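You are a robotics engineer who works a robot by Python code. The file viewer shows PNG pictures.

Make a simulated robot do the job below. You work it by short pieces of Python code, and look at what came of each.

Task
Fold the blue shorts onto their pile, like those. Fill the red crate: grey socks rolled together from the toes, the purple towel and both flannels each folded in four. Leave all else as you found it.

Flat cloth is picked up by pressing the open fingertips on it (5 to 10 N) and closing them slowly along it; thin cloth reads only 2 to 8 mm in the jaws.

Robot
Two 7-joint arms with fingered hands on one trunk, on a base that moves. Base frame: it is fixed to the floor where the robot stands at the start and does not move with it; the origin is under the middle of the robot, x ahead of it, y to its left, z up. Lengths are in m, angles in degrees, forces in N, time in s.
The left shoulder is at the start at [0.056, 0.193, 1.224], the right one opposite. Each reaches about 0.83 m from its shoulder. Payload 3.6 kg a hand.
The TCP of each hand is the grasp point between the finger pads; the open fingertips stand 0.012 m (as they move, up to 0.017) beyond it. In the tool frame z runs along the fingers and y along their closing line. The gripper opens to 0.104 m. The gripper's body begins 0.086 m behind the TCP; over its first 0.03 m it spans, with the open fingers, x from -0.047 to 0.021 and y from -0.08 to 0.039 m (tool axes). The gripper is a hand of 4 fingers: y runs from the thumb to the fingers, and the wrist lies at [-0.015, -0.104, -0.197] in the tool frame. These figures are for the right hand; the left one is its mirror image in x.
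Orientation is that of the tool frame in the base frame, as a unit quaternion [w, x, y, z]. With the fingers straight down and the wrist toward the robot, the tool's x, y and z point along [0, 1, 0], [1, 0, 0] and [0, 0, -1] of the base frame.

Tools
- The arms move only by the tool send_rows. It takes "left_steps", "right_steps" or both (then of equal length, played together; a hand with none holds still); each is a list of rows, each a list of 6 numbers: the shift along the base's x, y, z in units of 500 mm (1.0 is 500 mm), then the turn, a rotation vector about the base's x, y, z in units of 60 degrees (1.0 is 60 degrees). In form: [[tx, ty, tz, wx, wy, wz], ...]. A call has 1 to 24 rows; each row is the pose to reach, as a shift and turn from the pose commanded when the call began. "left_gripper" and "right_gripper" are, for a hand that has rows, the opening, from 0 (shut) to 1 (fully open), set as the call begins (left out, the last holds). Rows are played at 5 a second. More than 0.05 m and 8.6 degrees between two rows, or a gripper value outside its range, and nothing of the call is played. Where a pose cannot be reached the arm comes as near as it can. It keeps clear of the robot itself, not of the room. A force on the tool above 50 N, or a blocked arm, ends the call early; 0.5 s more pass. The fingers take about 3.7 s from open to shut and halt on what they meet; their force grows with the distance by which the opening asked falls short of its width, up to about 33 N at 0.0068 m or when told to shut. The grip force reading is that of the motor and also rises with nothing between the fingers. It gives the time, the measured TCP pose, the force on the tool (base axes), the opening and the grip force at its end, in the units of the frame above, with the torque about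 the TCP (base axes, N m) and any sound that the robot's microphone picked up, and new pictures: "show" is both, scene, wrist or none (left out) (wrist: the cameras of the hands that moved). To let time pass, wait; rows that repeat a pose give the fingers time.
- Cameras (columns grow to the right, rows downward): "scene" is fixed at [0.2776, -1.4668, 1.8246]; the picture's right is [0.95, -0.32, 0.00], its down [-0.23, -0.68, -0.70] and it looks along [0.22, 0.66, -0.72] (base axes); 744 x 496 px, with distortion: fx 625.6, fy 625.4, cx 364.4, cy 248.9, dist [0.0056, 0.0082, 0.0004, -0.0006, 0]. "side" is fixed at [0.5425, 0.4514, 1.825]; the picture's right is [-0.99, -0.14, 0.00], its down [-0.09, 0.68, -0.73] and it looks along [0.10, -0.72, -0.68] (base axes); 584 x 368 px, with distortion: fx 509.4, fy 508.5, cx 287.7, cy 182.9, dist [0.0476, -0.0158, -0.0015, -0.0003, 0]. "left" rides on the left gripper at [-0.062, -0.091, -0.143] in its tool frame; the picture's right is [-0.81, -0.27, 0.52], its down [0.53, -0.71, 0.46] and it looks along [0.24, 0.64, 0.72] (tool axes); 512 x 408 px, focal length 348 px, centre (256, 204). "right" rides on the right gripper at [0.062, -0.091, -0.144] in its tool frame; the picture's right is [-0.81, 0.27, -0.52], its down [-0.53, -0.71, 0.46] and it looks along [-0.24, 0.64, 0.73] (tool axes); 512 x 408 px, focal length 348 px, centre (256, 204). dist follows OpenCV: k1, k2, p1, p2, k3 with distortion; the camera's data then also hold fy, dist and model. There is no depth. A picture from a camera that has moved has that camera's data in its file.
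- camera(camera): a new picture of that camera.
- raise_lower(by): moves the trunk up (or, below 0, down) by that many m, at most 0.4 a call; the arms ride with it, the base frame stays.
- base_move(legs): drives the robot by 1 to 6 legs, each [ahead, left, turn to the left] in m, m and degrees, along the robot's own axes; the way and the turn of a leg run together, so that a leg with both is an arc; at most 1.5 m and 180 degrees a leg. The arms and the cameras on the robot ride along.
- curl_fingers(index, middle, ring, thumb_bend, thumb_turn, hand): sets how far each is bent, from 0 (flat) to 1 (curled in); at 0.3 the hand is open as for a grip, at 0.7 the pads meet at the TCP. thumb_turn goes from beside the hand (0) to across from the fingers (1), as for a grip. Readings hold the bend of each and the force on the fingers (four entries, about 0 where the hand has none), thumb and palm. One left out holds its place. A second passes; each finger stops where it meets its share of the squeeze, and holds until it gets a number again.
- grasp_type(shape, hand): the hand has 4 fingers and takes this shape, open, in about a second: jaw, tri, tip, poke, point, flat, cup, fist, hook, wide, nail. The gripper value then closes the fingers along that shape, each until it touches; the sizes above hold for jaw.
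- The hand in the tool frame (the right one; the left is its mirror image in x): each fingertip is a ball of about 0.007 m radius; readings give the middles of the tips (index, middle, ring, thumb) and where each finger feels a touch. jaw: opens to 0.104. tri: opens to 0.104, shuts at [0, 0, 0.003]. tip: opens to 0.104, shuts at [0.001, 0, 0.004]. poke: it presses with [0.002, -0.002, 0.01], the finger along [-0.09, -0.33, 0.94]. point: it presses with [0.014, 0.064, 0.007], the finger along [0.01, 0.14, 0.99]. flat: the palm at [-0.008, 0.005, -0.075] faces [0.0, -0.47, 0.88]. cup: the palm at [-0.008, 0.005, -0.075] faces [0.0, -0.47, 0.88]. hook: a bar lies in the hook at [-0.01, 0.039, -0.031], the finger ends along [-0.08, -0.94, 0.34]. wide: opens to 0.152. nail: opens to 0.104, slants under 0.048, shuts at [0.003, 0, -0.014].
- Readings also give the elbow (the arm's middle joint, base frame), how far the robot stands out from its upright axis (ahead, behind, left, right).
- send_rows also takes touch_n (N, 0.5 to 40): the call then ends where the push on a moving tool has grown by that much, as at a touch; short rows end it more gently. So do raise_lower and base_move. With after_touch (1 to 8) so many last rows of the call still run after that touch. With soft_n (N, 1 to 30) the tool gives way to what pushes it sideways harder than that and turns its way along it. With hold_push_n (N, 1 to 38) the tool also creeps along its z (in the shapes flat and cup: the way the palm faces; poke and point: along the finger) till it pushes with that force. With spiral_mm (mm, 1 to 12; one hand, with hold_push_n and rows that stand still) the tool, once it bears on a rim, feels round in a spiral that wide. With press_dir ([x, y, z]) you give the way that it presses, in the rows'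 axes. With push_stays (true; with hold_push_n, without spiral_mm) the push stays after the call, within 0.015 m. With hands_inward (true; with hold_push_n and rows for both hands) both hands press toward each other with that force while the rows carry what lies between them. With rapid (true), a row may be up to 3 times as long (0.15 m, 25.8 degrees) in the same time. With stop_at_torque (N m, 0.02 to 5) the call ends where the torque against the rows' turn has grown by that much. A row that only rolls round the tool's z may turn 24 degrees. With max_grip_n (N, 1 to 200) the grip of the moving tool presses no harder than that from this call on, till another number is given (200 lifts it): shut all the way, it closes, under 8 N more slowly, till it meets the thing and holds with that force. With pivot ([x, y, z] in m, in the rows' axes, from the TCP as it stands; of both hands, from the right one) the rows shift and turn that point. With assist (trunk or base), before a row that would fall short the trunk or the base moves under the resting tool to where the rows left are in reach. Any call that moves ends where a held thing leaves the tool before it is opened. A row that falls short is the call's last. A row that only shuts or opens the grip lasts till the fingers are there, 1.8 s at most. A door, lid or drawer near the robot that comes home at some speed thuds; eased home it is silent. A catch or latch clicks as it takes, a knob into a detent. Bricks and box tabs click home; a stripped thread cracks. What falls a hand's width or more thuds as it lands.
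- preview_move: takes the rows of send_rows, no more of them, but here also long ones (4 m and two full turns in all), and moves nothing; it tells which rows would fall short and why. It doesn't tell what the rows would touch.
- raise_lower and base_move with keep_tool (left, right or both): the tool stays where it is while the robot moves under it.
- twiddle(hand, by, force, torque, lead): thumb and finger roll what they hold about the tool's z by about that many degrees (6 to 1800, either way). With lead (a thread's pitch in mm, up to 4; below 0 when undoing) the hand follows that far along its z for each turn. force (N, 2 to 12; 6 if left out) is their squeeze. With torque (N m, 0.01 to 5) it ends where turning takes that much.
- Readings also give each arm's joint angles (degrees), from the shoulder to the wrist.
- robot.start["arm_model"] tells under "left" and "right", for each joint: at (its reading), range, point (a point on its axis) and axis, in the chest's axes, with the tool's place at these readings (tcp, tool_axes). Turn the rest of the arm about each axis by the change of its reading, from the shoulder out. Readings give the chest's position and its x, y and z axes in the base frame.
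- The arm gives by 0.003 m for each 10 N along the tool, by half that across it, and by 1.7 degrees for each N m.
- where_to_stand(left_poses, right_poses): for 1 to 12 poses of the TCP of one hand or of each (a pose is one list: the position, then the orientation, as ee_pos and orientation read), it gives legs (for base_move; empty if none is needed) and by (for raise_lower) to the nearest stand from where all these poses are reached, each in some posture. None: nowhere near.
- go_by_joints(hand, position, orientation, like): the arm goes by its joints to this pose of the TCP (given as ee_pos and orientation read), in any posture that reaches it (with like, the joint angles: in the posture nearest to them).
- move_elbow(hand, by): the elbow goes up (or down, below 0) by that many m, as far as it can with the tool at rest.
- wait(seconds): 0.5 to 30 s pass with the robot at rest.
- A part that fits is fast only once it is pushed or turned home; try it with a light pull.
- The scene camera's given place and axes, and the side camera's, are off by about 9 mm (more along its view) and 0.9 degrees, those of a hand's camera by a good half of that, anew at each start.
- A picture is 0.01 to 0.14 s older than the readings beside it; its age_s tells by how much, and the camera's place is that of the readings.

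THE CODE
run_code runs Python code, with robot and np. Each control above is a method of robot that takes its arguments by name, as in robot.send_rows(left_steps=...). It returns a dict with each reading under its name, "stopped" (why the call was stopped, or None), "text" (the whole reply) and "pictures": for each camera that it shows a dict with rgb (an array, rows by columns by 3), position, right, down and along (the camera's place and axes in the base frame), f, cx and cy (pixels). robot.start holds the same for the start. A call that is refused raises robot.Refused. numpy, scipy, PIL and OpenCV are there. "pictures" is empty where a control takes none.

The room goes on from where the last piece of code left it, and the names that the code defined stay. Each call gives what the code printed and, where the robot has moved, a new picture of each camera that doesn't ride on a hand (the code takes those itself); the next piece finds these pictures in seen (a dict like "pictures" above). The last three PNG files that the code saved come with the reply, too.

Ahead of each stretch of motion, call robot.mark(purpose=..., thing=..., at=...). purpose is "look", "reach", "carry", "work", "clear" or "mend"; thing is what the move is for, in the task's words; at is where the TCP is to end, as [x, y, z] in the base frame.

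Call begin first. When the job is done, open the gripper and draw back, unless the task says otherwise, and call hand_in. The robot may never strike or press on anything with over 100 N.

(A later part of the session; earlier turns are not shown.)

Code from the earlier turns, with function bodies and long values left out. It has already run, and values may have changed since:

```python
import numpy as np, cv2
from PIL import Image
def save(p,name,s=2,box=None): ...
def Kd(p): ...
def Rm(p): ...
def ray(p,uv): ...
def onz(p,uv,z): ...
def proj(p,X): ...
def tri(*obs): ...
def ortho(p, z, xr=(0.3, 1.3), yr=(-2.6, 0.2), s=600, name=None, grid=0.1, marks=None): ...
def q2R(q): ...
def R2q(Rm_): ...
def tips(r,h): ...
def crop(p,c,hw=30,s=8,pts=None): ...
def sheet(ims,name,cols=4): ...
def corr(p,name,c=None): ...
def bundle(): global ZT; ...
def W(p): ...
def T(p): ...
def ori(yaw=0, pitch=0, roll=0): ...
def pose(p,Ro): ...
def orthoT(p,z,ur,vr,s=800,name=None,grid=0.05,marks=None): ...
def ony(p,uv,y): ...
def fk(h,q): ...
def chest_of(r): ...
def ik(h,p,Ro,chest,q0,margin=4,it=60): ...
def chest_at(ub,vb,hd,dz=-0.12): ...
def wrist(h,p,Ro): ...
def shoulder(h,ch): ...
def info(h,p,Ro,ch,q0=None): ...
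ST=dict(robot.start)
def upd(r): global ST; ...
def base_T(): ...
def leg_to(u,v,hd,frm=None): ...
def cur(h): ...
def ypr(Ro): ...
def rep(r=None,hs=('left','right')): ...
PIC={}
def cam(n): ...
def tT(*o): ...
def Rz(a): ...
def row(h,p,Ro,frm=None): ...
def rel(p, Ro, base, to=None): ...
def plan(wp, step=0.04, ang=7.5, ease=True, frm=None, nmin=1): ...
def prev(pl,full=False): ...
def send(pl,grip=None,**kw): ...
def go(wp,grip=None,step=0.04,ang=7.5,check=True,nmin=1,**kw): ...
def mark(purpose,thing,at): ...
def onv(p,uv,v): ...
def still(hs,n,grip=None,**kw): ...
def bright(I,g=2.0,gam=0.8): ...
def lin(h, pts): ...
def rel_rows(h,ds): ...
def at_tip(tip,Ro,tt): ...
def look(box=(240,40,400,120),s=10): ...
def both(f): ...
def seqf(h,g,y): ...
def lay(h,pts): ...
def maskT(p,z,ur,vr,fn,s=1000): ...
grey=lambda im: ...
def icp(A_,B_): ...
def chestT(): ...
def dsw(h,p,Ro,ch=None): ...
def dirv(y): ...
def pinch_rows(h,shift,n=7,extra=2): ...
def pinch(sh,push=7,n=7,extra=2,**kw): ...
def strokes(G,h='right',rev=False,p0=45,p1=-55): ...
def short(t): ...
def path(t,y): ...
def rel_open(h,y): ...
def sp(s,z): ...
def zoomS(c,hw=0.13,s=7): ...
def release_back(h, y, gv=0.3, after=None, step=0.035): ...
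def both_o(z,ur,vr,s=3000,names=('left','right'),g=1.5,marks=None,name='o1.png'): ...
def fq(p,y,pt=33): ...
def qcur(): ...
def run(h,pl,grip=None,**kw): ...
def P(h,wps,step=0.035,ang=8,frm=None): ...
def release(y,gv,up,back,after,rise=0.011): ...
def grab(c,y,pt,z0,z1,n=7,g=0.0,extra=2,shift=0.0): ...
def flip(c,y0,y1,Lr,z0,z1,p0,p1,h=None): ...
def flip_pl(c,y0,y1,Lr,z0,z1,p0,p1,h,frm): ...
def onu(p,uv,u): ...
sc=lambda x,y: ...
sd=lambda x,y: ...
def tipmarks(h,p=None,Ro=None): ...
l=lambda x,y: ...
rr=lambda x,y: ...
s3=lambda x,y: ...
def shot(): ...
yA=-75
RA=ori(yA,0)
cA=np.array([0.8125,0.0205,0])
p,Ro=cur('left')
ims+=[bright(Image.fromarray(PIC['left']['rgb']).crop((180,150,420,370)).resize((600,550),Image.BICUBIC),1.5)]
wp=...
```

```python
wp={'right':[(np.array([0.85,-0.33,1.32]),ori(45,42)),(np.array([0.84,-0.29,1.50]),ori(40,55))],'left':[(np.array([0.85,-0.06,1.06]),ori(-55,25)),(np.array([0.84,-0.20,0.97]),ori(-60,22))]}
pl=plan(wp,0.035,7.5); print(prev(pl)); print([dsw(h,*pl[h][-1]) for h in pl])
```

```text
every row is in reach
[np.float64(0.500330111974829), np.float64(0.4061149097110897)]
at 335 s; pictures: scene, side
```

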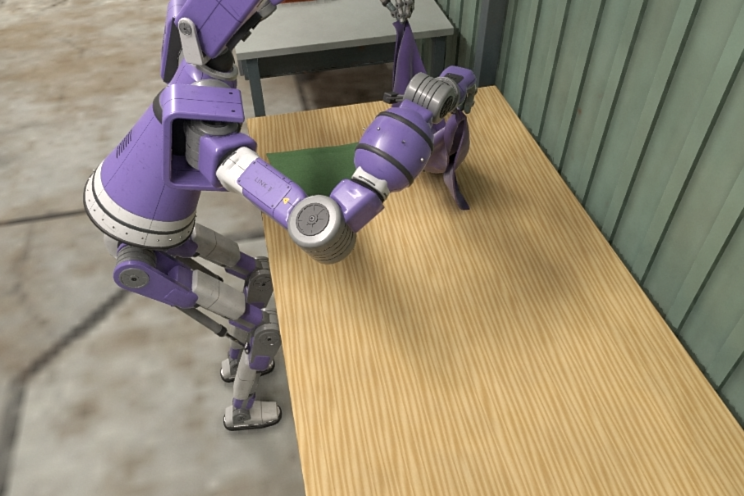

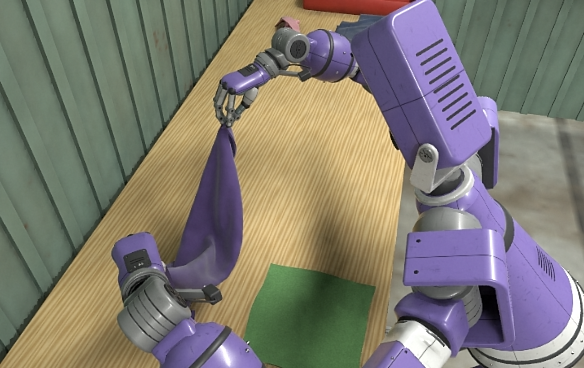

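```python
L_,R_,S_=PIC['left'],PIC['right'],PIC['side']
def zpx(name,c,hw,x,y):
    im=PIC[name]; a=proj(im,W(c)); k=int(hw*im['f']/np.linalg.norm(W(c)-im['position'])); s=2*k/700
    return (im,(int(a[0])-k+x*s-0.5,int(a[1])-k+y*s-0.5))
X,e=tT((L_,(727/1.5,337/1.5)),zpx('side',np.array([0.88,-0.17,0.98]),0.33,1108-700,370)); print(X,e)
print(np.linalg.norm(X-cur('left')[0])+np.linalg.norm(X-cur('right')[0]))
print('D',T(onz(*zpx('scene',np.array([0.88,-0.17,0.98]),0.33,440,608),0.805)))
```

```text
[ 0.8483 -0.2103  0.9198] [[0.7, -0.1], [-0.3, -0.0]]
0.5973160188858959
D [ 0.9252 -0.3387  0.805 ]
at 335 s; pictures: none, as the robot has not moved
```

```python
mark('work','purple towel',[0.84,-0.29,1.50])
r=send(pl); rep(r)
for h in ('left','right'): cam(h)
sheet([bright(Image.fromarray(PIC[h]['rgb']).resize((768,612),Image.BICUBIC),1.4) for h in ('left','right')],'z.png',2)
zoomS(np.array([0.85,-0.25,1.08]),0.33)
```

```text
left p [ 0.8401 -0.1997  0.9694] ypr [-59.9  22.1   0. ] F [0.0, 0.8, -0.1] w 0.0 gf 33.2 ff [0.0, 0.0, 0.1, 0.0, 0.0, 0.0] q [94, 43, -61, 107, 78, -46, -4] elb [0.59 0.18 1.05]
right p [ 0.84   -0.2901  1.4998] ypr [40.  55.2  0. ] F [-0.5, 0.1, -0.8] w 0.0 gf 33.2 ff [0.1, 0.0, 0.0, 0.1, 0.1, 0.0] q [146, 35, -48, 80, 82, -59, 16] elb [ 0.6  -0.57  1.28]
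base [ 0.29 -0.21  0.05] t 338.0
at 339 s; pictures: scene, side, z.png, zoom.png
```

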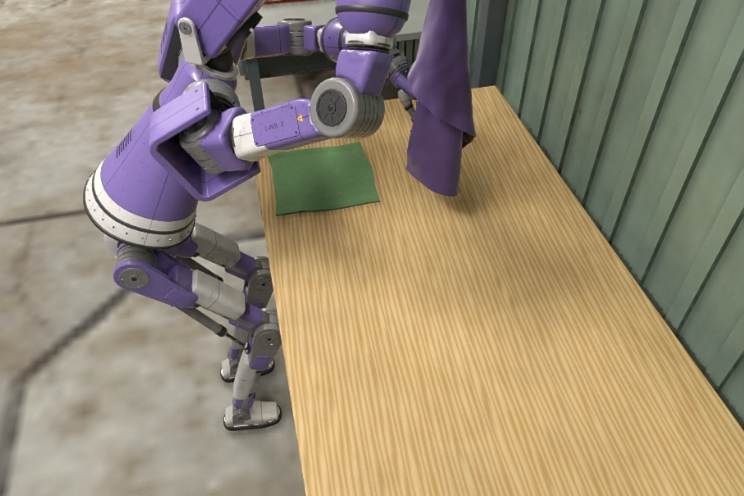

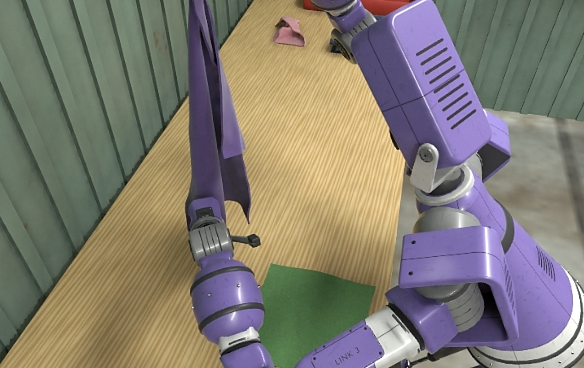

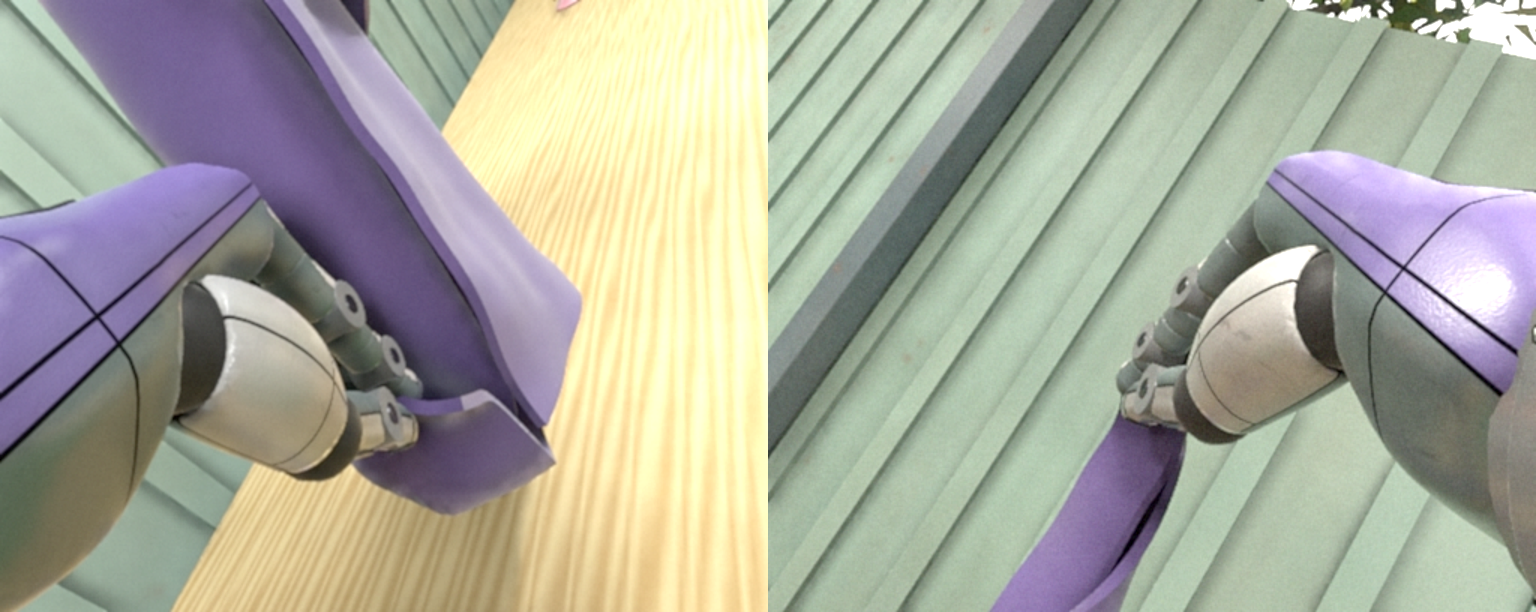

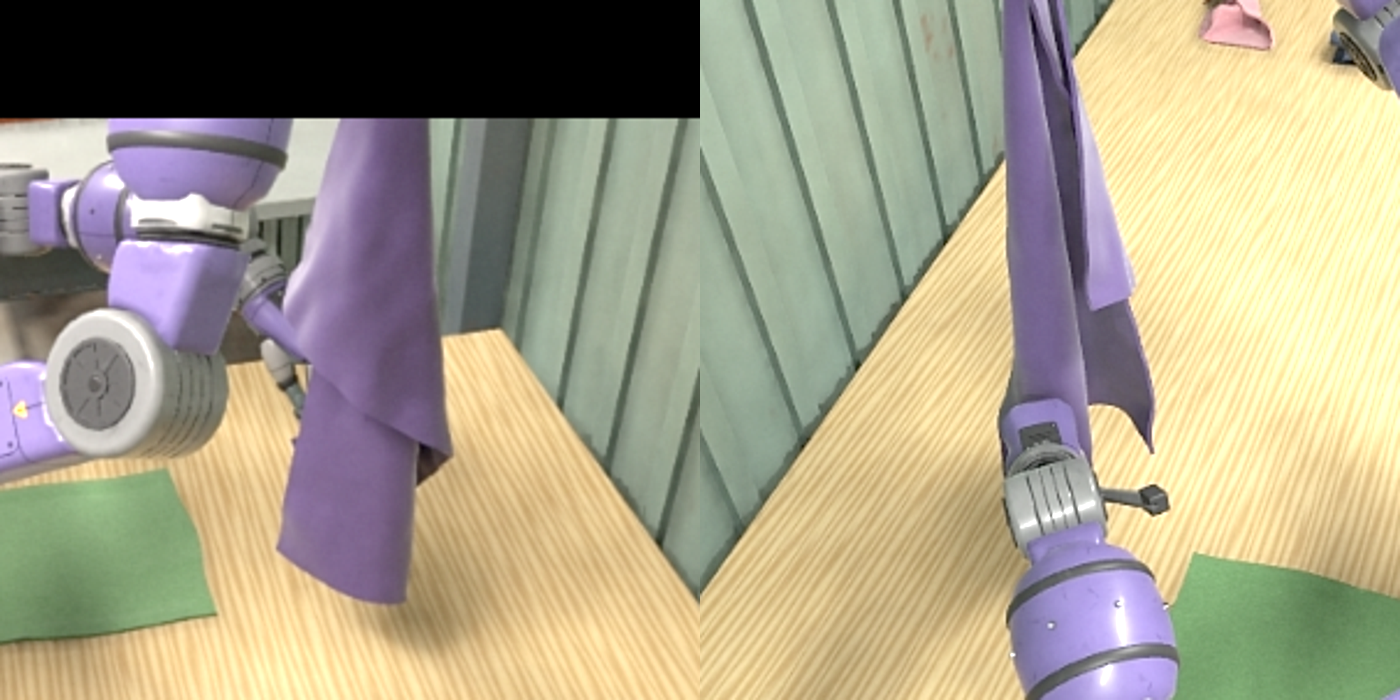

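```python
mark('clear','purple towel',[0.74,-0.06,1.0])
p,Ro=cur('left')
pl=[(p+[0,0.001,0.002],Ro),(p+[-0.002,0.005,0.006],Ro)]
pl+=P('left',[(np.array([0.80,-0.13,1.0]),ori(-57,26)),(np.array([0.74,-0.07,1.0]),ori(-50,30))],0.03,7.5,pl[-1])
r=run('left',pl,0.5)
mark('carry','purple towel',[0.77,-0.93,1.5])
r=upd(robot.base_move(legs=[leg_to(0.22,-0.85,0)])); rep(r)
bright(Image.fromarray(cam('left')['rgb']).resize((1024,816),Image.BICUBIC),1.4).save('left.png')
zoomS(np.array([0.77,-0.93,1.08]),0.33)
```

```text
left p [ 0.7391 -0.0705  0.9998] ypr [-50.6  30.1   0.2] F [0.3, 0.3, 0.0] w 0.0522 gf 0.0 ff [0.0, 0.0, 0.0, 0.0, 0.1, 0.0] q [78, 82, -50, 134, 85, -25, -1] elb [0.42 0.29 1.11]
base [ 0.29 -0.21  0.05] t 341.6 
left p [ 0.6733 -0.7041  0.9999] ypr [-49.8  30.    0.1] F [0.2, 0.6, -0.1] w 0.0522 gf 0.0 ff [0.0, 0.0, 0.1, 0.0, 0.0, 0.0] q [78, 82, -50, 134, 84, -25, 0] elb [ 0.35 -0.35  1.11]
right p [ 0.7748 -0.9234  1.4995] ypr [40.3 55.2 -0. ] F [-0.7, 0.1, -0.6] w 0.0 gf 33.1 ff [0.0, 0.0, 0.0, 0.0, 0.0, 0.0] q [146, 35, -48, 80, 82, -59, 16] elb [ 0.53 -1.2   1.28]
base [ 0.223 -0.851  0.65 ] t 347.8
at 349 s; pictures: scene, side, left.png, zoom.png
```

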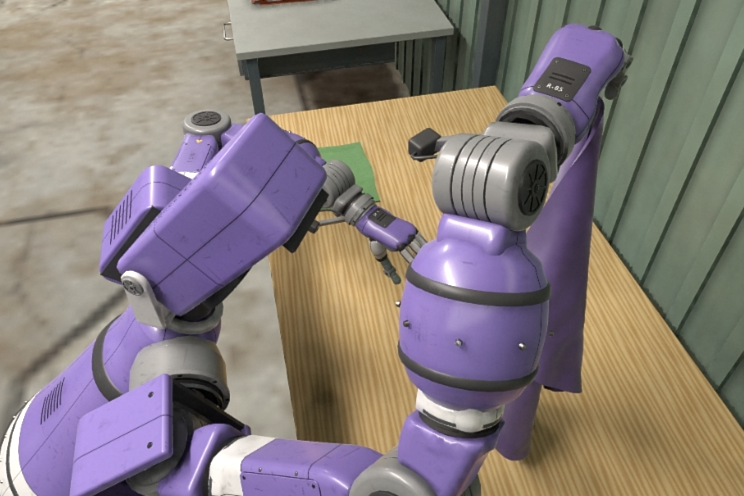

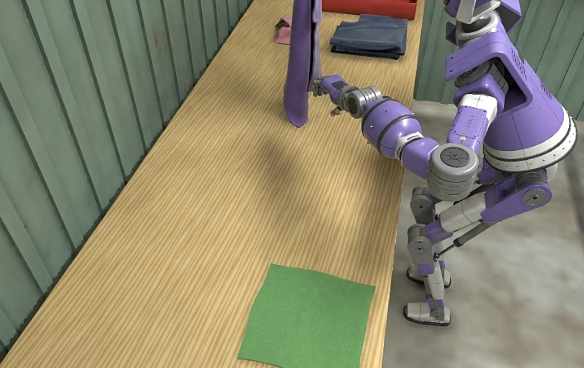

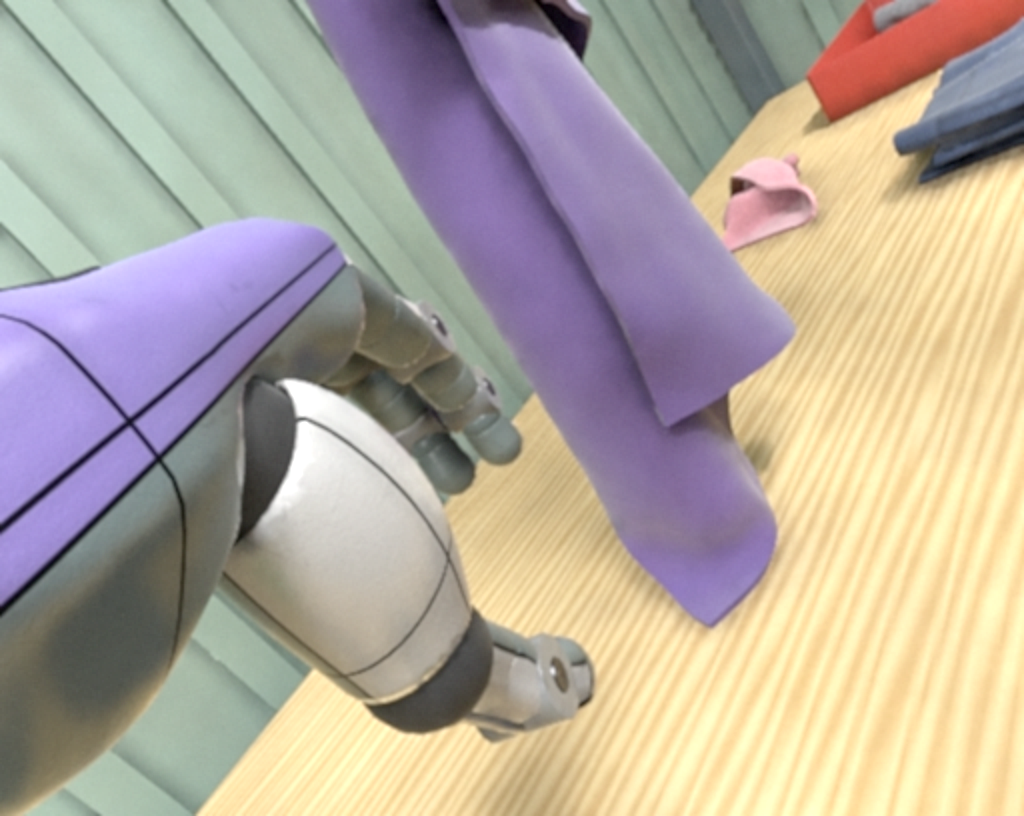

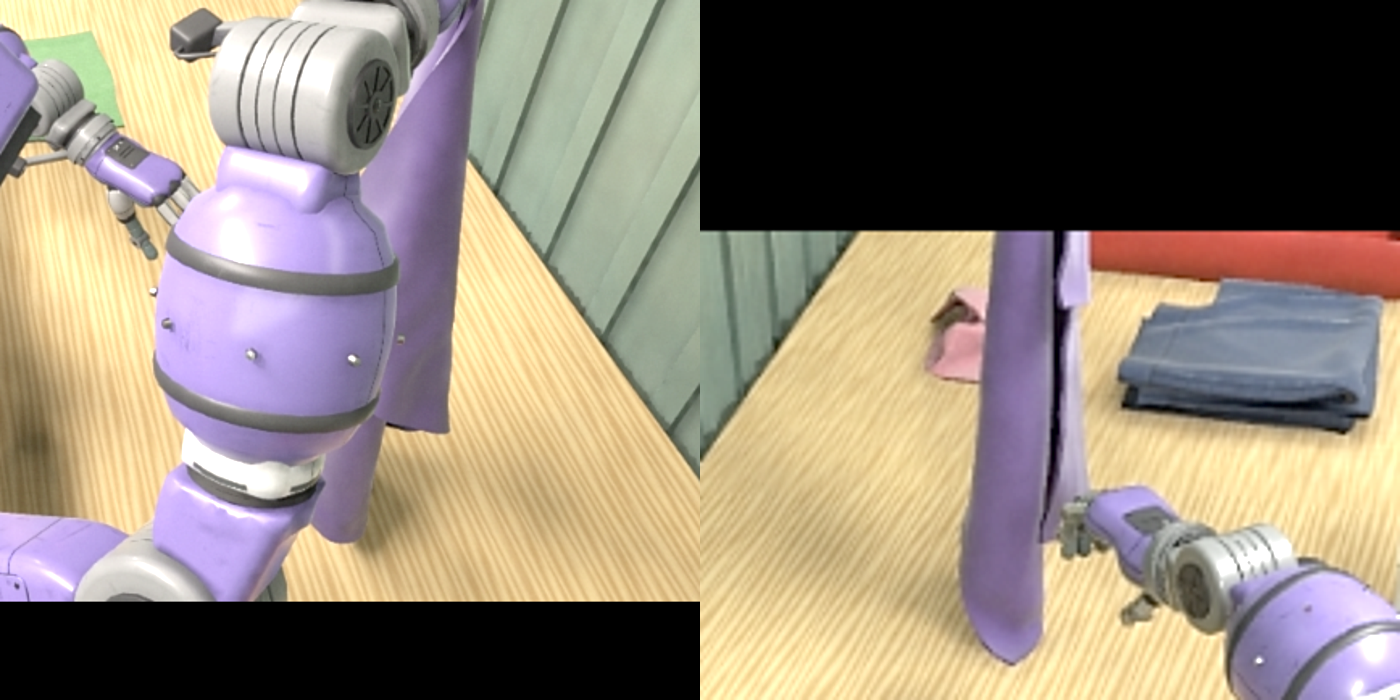

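```python
L_,S_,Sc=PIC['left'],PIC['side'],PIC['scene']
c0=np.array([0.77,-0.93,1.08])
zs=lambda x,y:zpx('side',c0,0.33,x-700,y); l=lambda x,y:(L_,(x/2-0.25,y/2-0.25))
print('B',tT(l(667,425),zs(1043,541)))
print('A',tT(l(710,625),zs(1012,663)),T(onz(*l(710,625),0.805)))
for q in ((600,280),(545,190),(480,85)):
    best=min(((sum(np.linalg.norm(a) for a in tT(l(*q),zs(x,y))[1]),(x,y)) for y in range(300,540,4) for x in [np.interp(y,[300,400,480,541],[1061,1062,1052,1043])]))
    print(q,best,tT(l(*q),zs(*best[1]))[0])
bright(Image.fromarray(S_['rgb']).crop((270,0,350,135)).resize((720,1215),Image.LANCZOS),1.6).save('z.png')
bright(Image.fromarray(L_['rgb']).crop((200,0,420,330)).resize((770,1155),Image.LANCZOS),1.4).save('z2.png')
```

```text
B (array([ 0.7634, -0.8683,  0.9175]), [[-0.9, -3.3], [-0.1, 1.1]])
A (array([ 0.7811, -0.8221,  0.8093]), [[-0.4, -0.6], [0.1, 0.2]]) [ 0.7842 -0.8244  0.805 ]
(600, 280) (np.float64(0.1), (np.float64(1054.0), 464)) [ 0.7574 -0.8806  0.9967]
(545, 190) (np.float64(0.5414213562373096), (np.float64(1060.0), 416)) [ 0.7527 -0.879   1.047 ]
(480, 85) (np.float64(0.2), (np.float64(1061.56), 356)) [ 0.7547 -0.8855  1.1003]
at 349 s; pictures: z.png, z2.png
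```

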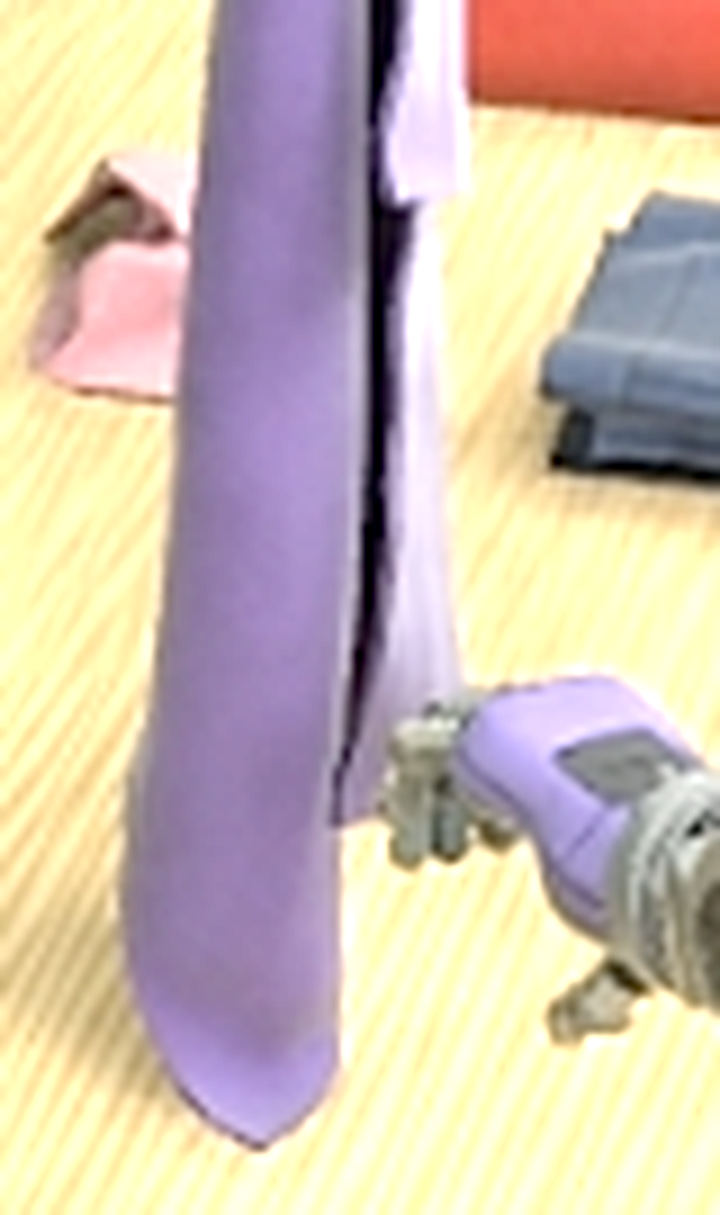

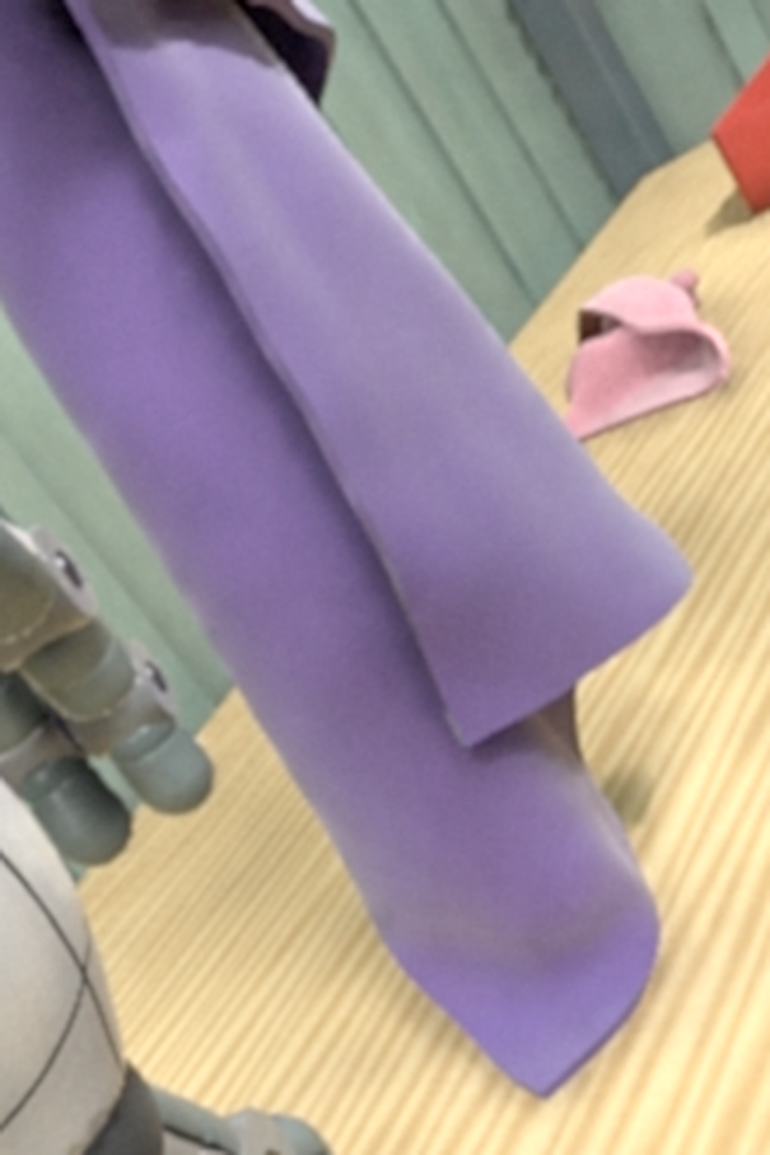

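```python
RB=ori(0,0,-65)
mark('reach','purple towel',[0.755,-0.885,0.935])
r=go({'left':[(np.array([0.738,-0.80,0.948]),RB)]},grip={'left':0.42},step=0.03,ang=8)
bright(Image.fromarray(cam('left')['rgb']).resize((1024,816),Image.BICUBIC),1.4).save('left.png')
S_=cam('side');bright(Image.fromarray(S_['rgb']).crop((270,0,350,135)).resize((720,1215),Image.LANCZOS),1.5).save('z.png')
Lprev=L_; L_=PIC['left']
```

```text
left p [ 0.7378 -0.8004  0.9477] ypr [  0.4  -0.5 -65. ] F [0.0, 0.3, -0.1] w 0.0447 gf 0.0 ff [0.1, 0.0, 0.0, 0.1, 0.0, 0.0] q [65, 54, -46, 118, 64, -28, 72] elb [ 0.43 -0.42  0.99]
base [ 0.223 -0.851  0.65 ] t 351.6
at 352 s; pictures: scene, side, left.png, z.png
```

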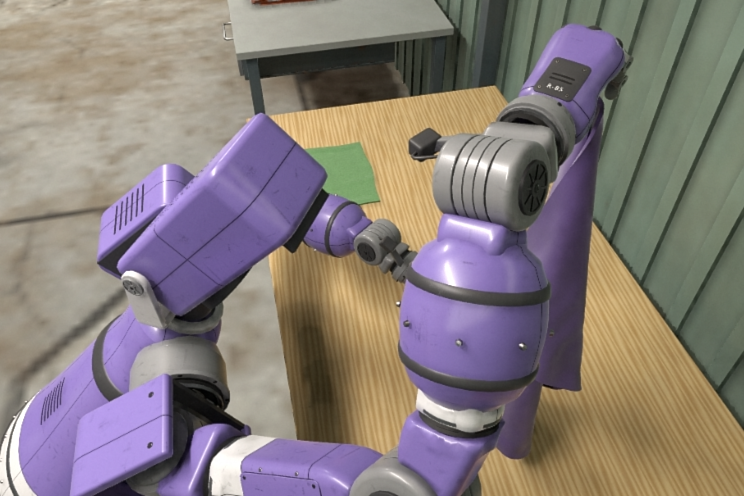

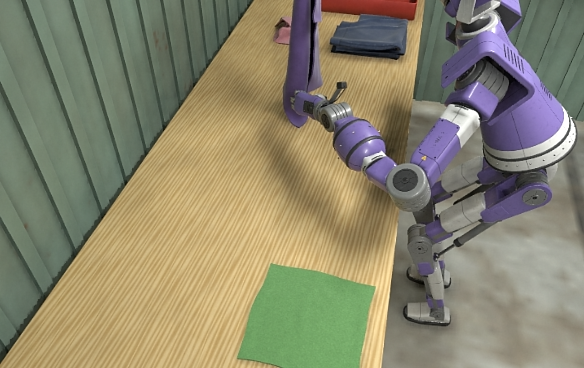

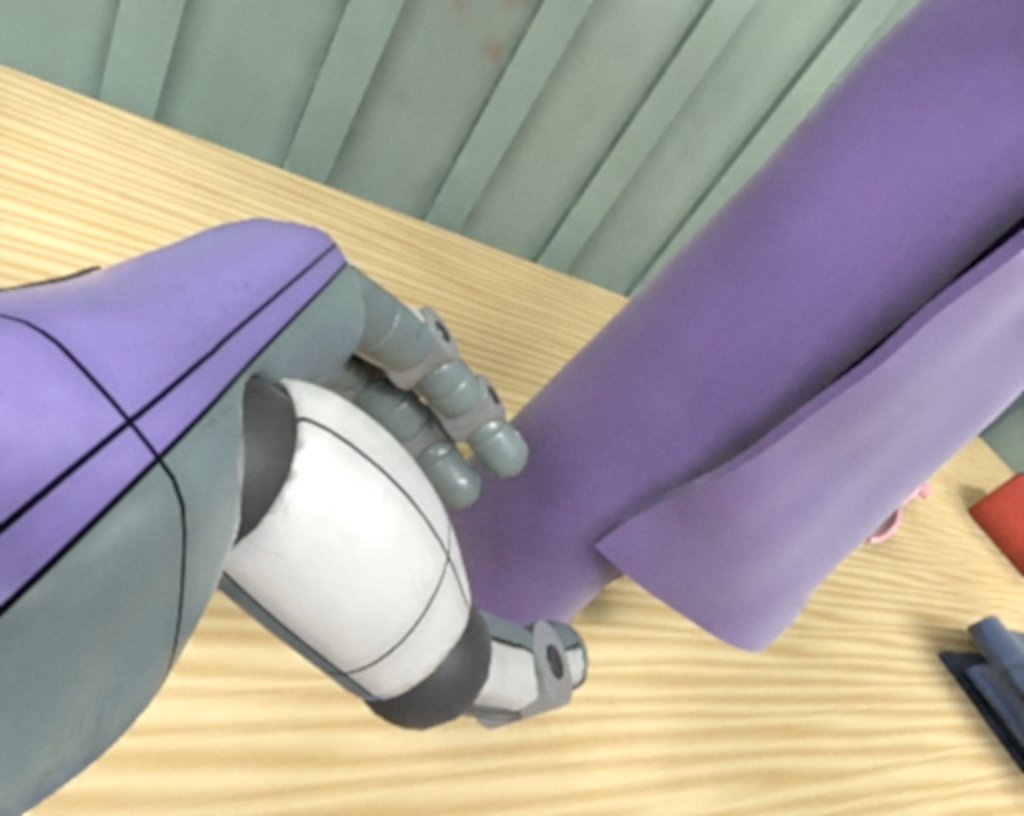

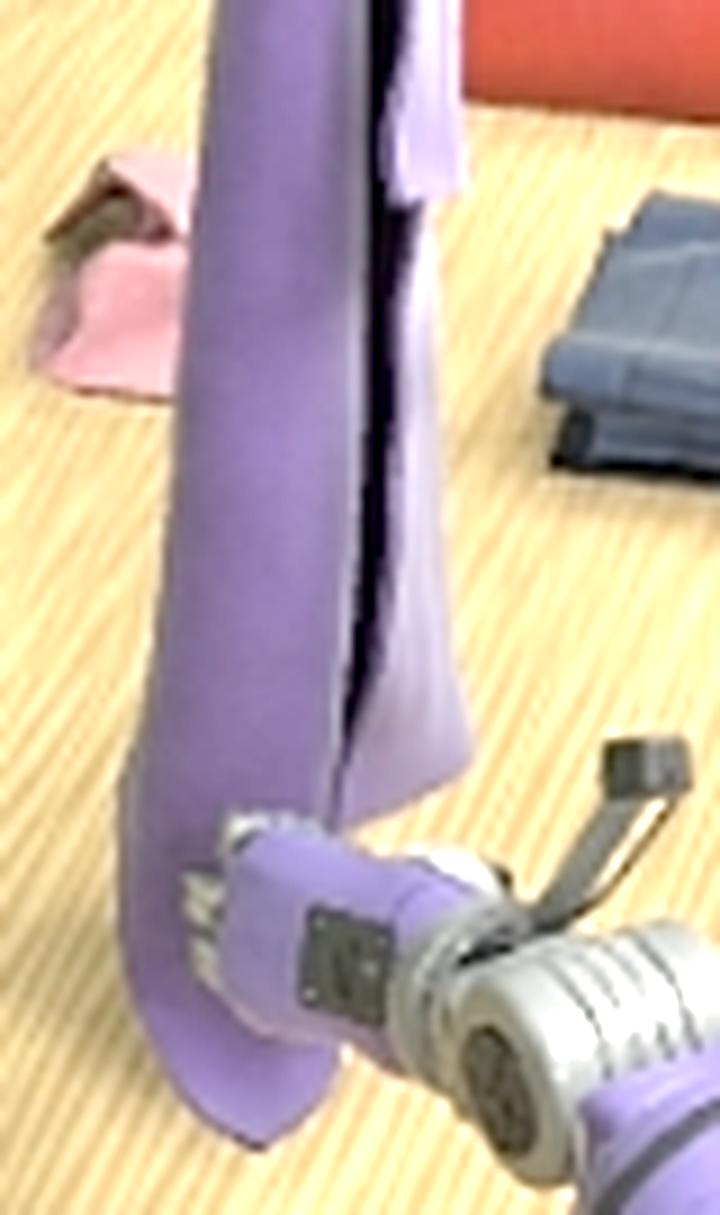

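```python
l2=lambda x,y:(L_,(x/2-0.25,y/2-0.25)); l1=lambda x,y:(Lprev,(x/2-0.25,y/2-0.25))
print('B',tT(l1(667,425),l2(596,545))); print('fold',tT(l1(795,335),l2(760,650)))
r=go({'left':[(np.array([0.742,-0.832,0.943]),RB),(np.array([0.768,-0.848,0.938]),RB)]},step=0.014)
print(tipmarks('left').round(3))
Lprev=L_; L_=cam('left')
bright(Image.fromarray(L_['rgb']).crop((180,120,450,370)).resize((1080,1000),Image.BICUBIC),1.4).save('left.png')
S_=cam('side');bright(Image.fromarray(S_['rgb']).crop((270,0,350,135)).resize((720,1215),Image.LANCZOS),1.5).save('z.png')
```

```text
B (array([ 0.7694, -0.874 ,  0.9108]), [[0.3, -1.2], [-1.9, 0.0]])
fold (array([ 0.7366, -0.9674,  0.8918]), [[-0.0, -1.3], [-1.7, 0.4]])
left p [ 0.768  -0.8489  0.9379] ypr [  0.1  -0.3 -65. ] F [-0.4, 0.1, 0.2] w 0.0447 gf 0.0 ff [0.0, 0.0, 0.0, 0.0, 0.0, 0.0] q [69, 43, -49, 110, 57, -32, 74] elb [ 0.46 -0.46  0.96]
base [ 0.223 -0.851  0.65 ] t 353.0 
[[ 0.797 -0.855  0.941]
 [ 0.797 -0.848  0.926]
 [ 0.798 -0.837  0.914]
 [ 0.738 -0.852  0.937]]
at 353 s; pictures: scene, side, left.png, z.png
```

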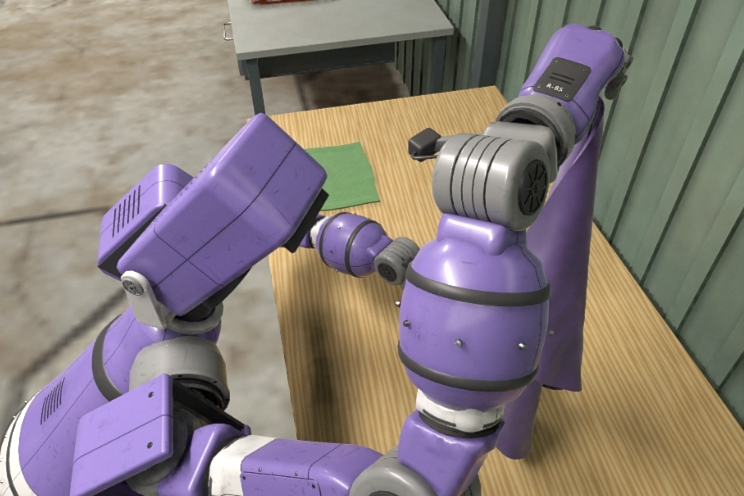

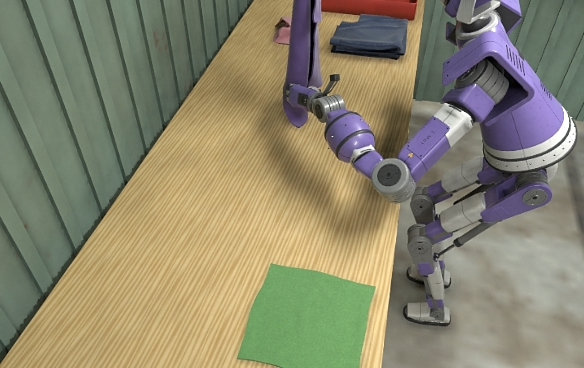

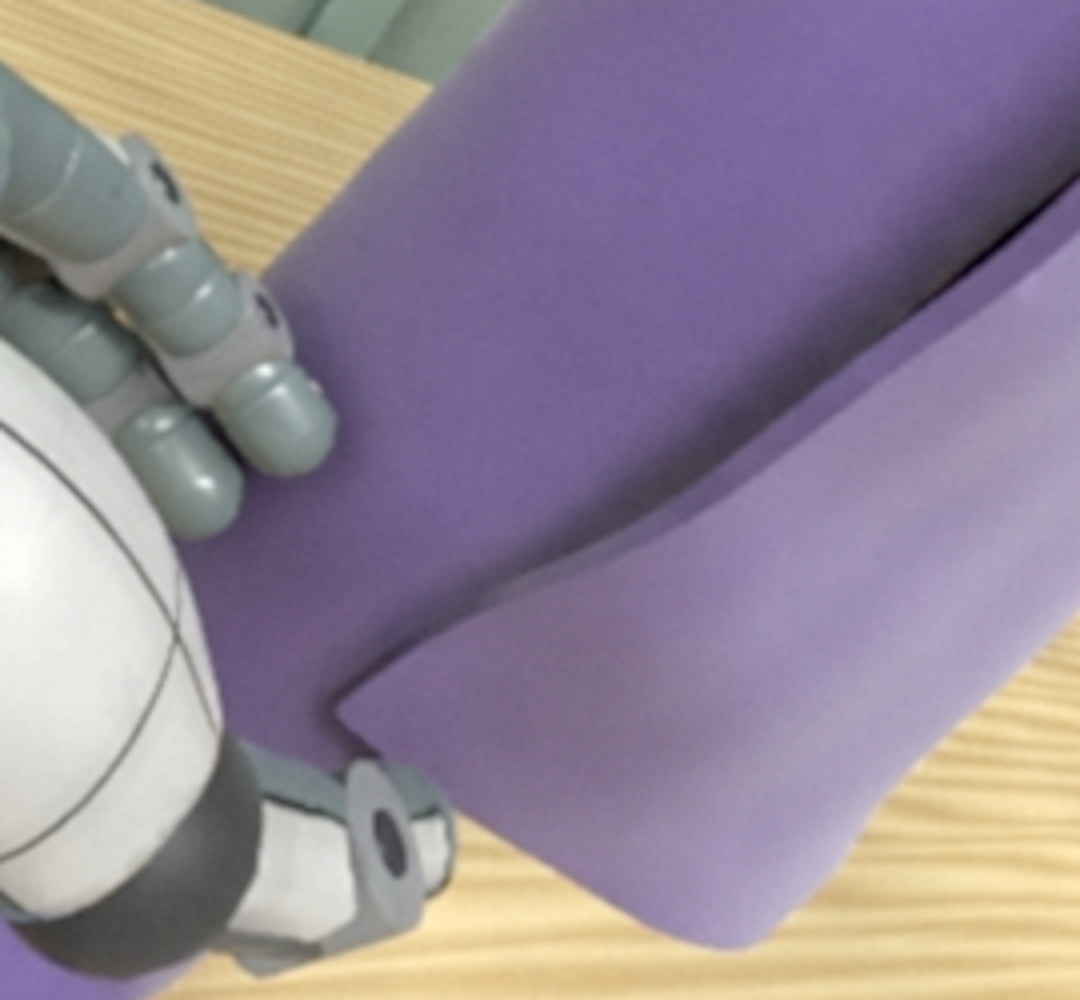

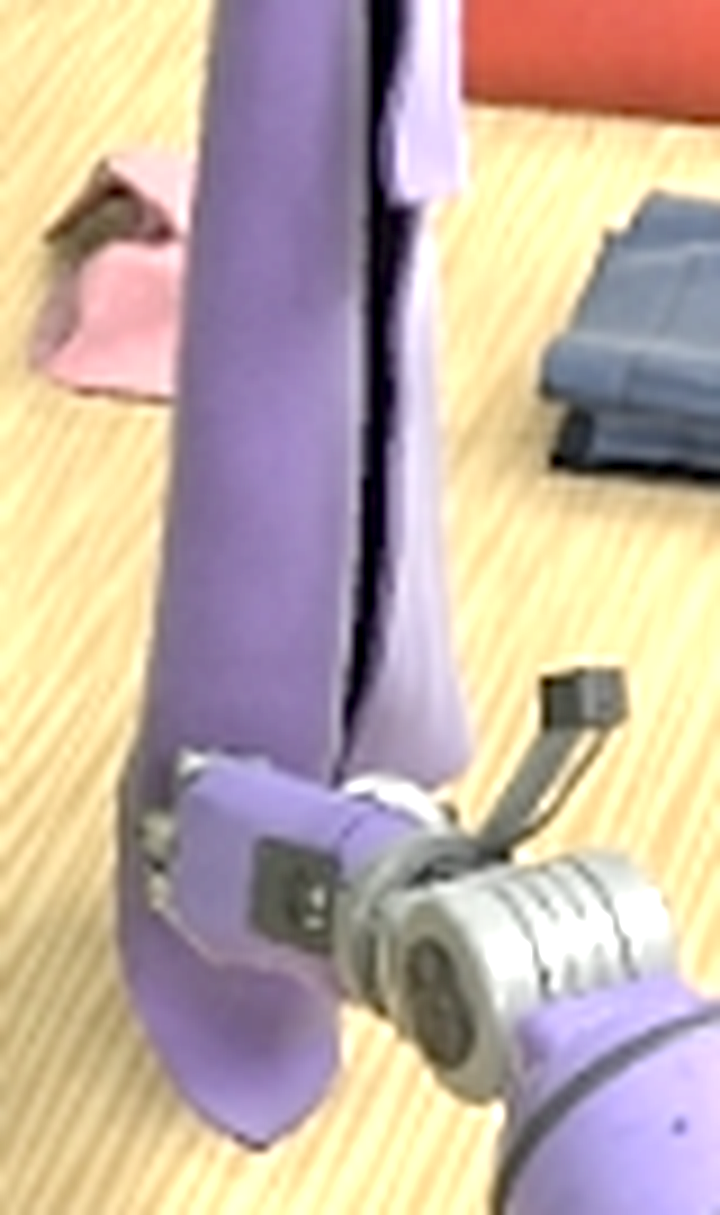

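```python
r=go({'left':[(np.array([0.764,-0.884,0.929]),RB)]},step=0.01)
print(tipmarks('left').round(3))
Lprev=L_; L_=cam('left')
bright(Image.fromarray(L_['rgb']).crop((180,120,450,370)).resize((1080,1000),Image.BICUBIC),1.4).save('left.png')
S_=cam('side');bright(Image.fromarray(S_['rgb']).crop((270,0,350,135)).resize((720,1215),Image.LANCZOS),1.5).save('z.png')
```

```text
left p [ 0.7643 -0.883   0.9295] ypr [ -0.9   0.9 -65. ] F [-0.3, 0.3, 0.2] w 0.0447 gf 0.0 ff [0.1, 0.0, 0.0, 0.1, 0.0, 0.0] q [67, 36, -49, 110, 48, -34, 78] elb [ 0.47 -0.49  0.94]
base [ 0.223 -0.851  0.65 ] t 354.4 
[[ 0.794 -0.889  0.933]
 [ 0.794 -0.882  0.917]
 [ 0.795 -0.871  0.905]
 [ 0.734 -0.886  0.928]]
at 355 s; pictures: scene, side, left.png, z.png
```

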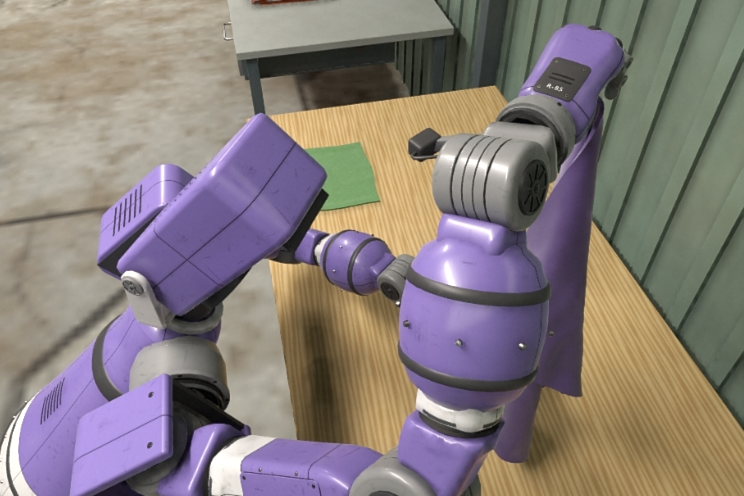

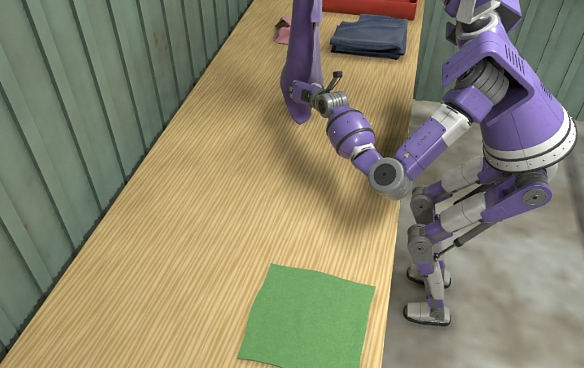

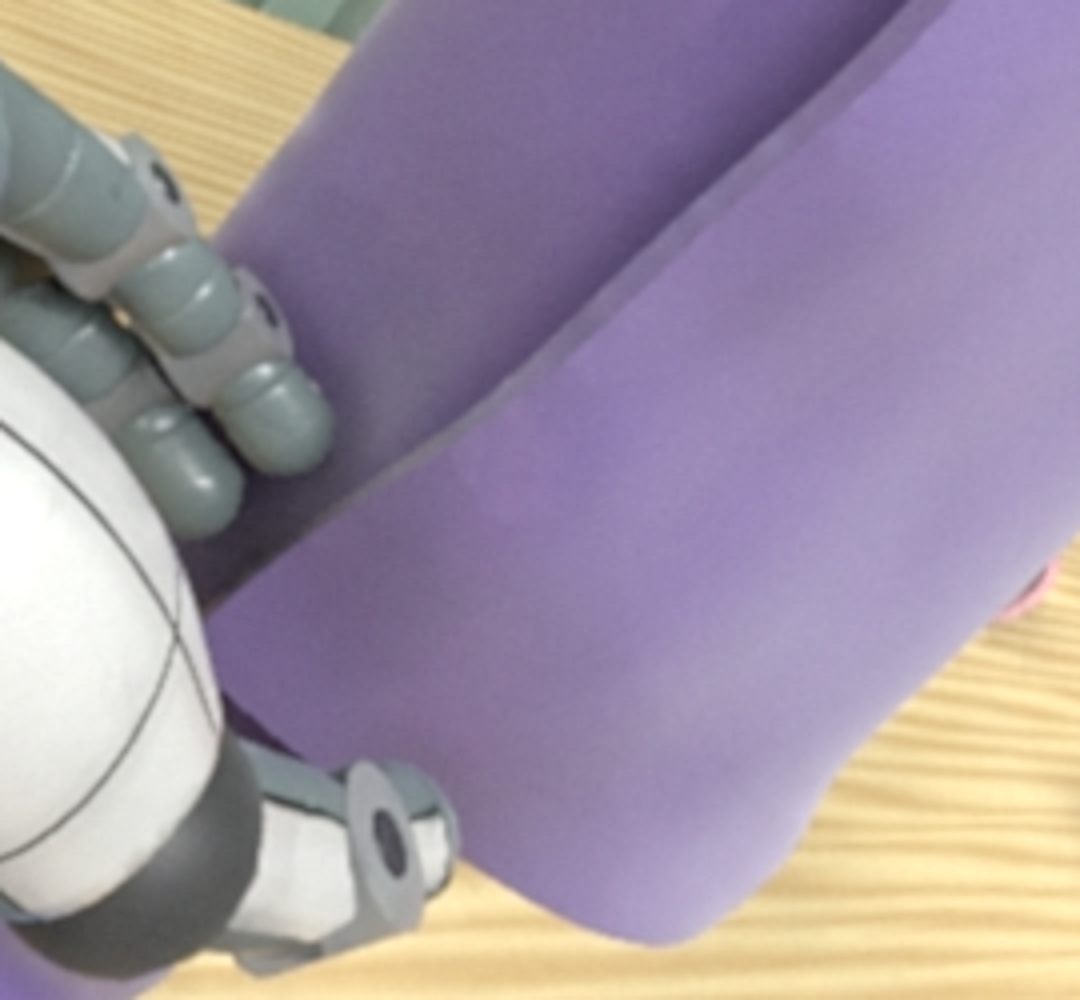

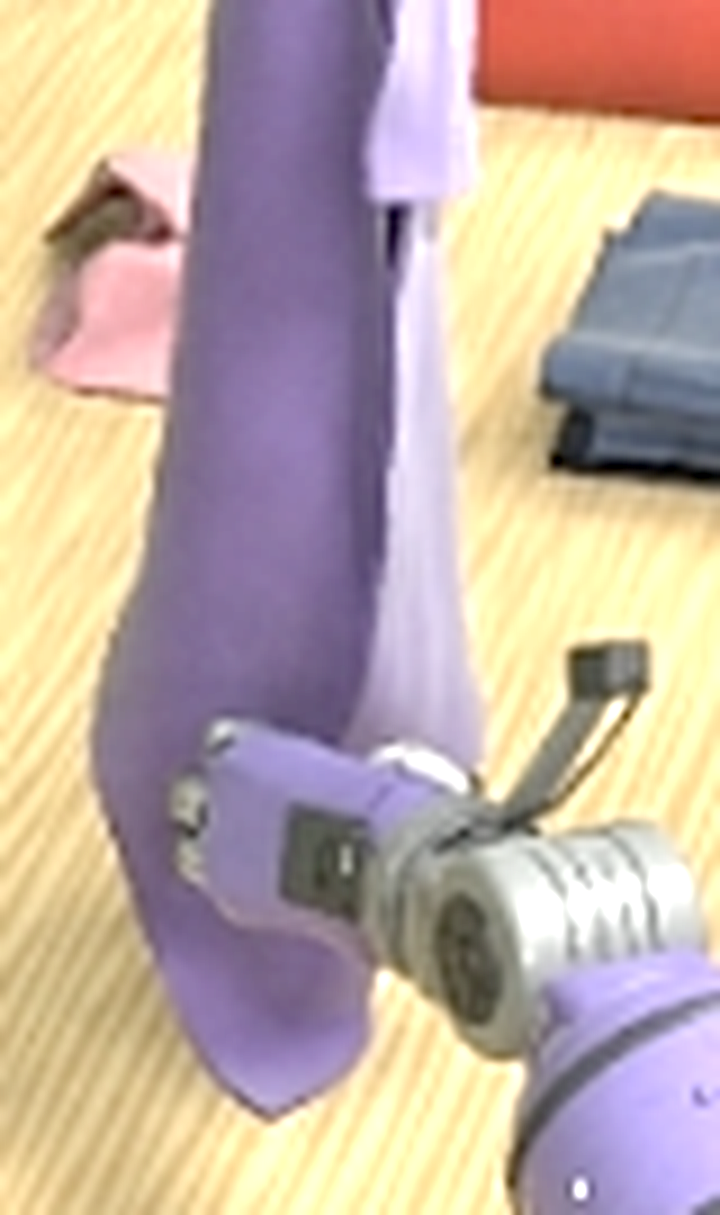

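```python
for q in ((210,610),(330,515),(450,430),(550,340),(700,205)):
    lq=(L_,(180+q[0]/4-0.4,120+q[1]/4-0.4))
    cand=[(np.interp(y,[400,500,620,700,740,800],[396,392,378,362,350,335]),y) for y in range(400,800,5)]
    best=min(cand,key=lambda s:sum(np.linalg.norm(a) for a in tT(lq,(S_,(270+s[0]/9-0.45,s[1]/9-0.45)))[1]))
    print(q,best,tT(lq,(S_,(270+best[0]/9-0.45,best[1]/9-0.45))), onu(L_,lq[1],0.76).round(3))
```

```text
(210, 610) (np.float64(336.25), 795) (array([ 0.7656, -0.8732,  0.9278]), [[1.1, -1.9], [0.2, 0.3]]) [ 0.76  -0.868  0.933]
(330, 515) (np.float64(350.0), 740) (array([ 0.7621, -0.8753,  0.9503]), [[0.2, -0.2], [0.0, 0.0]]) [ 0.76  -0.873  0.952]
(450, 430) (np.float64(364.0), 690) (array([ 0.758 , -0.8766,  0.9703]), [[-0.0, 0.0], [-0.0, -0.0]]) [ 0.76  -0.879  0.969]
(550, 340) (np.float64(372.0), 650) (array([ 0.7555, -0.8762,  0.9867]), [[-0.2, 0.1], [0.0, -0.0]]) [ 0.76  -0.882  0.984]
(700, 205) (np.float64(380.9166666666667), 595) (array([ 0.7533, -0.8771,  1.0074]), [[0.8, -0.3], [-0.0, 0.1]]) [ 0.76  -0.885  1.004]
at 355 s; pictures: none, as the robot has not moved
```

```python
e=np.array([0.761,-0.889,0.930])
p,Ro=cur('left')
r=run('left',[(p+(e-p)*min(1,(k+1)/3),RB) for k in range(10)],0.0); print(ST['left_fingertips'])
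ims=[bright(Image.fromarray(cam('left')['rgb']).resize((768,612),Image.BICUBIC),1.4)]
mark('work','purple towel',[0.78,-0.56,1.24])
r=go({'left':[(np.array([0.755,-0.85,0.945]),RB),(np.array([0.755,-0.76,0.985]),ori(0,0,-55))]},step=0.022)
ims+=[bright(Image.fromarray(cam('left')['rgb']).resize((768,612),Image.BICUBIC),1.4)]; sheet(ims,'z.png',2)
```

```text
left p [ 0.7609 -0.8894  0.9302] ypr [  0.7  -0.2 -64.9] F [0.0, 0.5, -0.3] w 0.0 gf 28.7 ff [0.0, 0.0, 0.0, 0.0, 0.0, 0.0] q [66, 35, -48, 111, 46, -36, 80] elb [ 0.47 -0.49  0.94]
base [ 0.223 -0.851  0.65 ] t 358.4 
[[-0.0065, 0.0052, 0.005], [0.0114, 0.001, 0.0051], [0.0272, -0.0002, 0.0005], [0.0003, -0.0117, 0.0034]]
left p [ 0.7545 -0.7599  0.9849] ypr [ -0.   -0.2 -55.2] F [0.0, 0.3, -0.2] w 0.0 gf 32.4 ff [0.0, 0.0, 0.0, 0.0, 0.0, 0.0] q [75, 58, -46, 117, 73, -40, 66] elb [ 0.44 -0.4   1.03]
base [ 0.223 -0.851  0.65 ] t 360.7
at 361 s; pictures: scene, side, z.png
```

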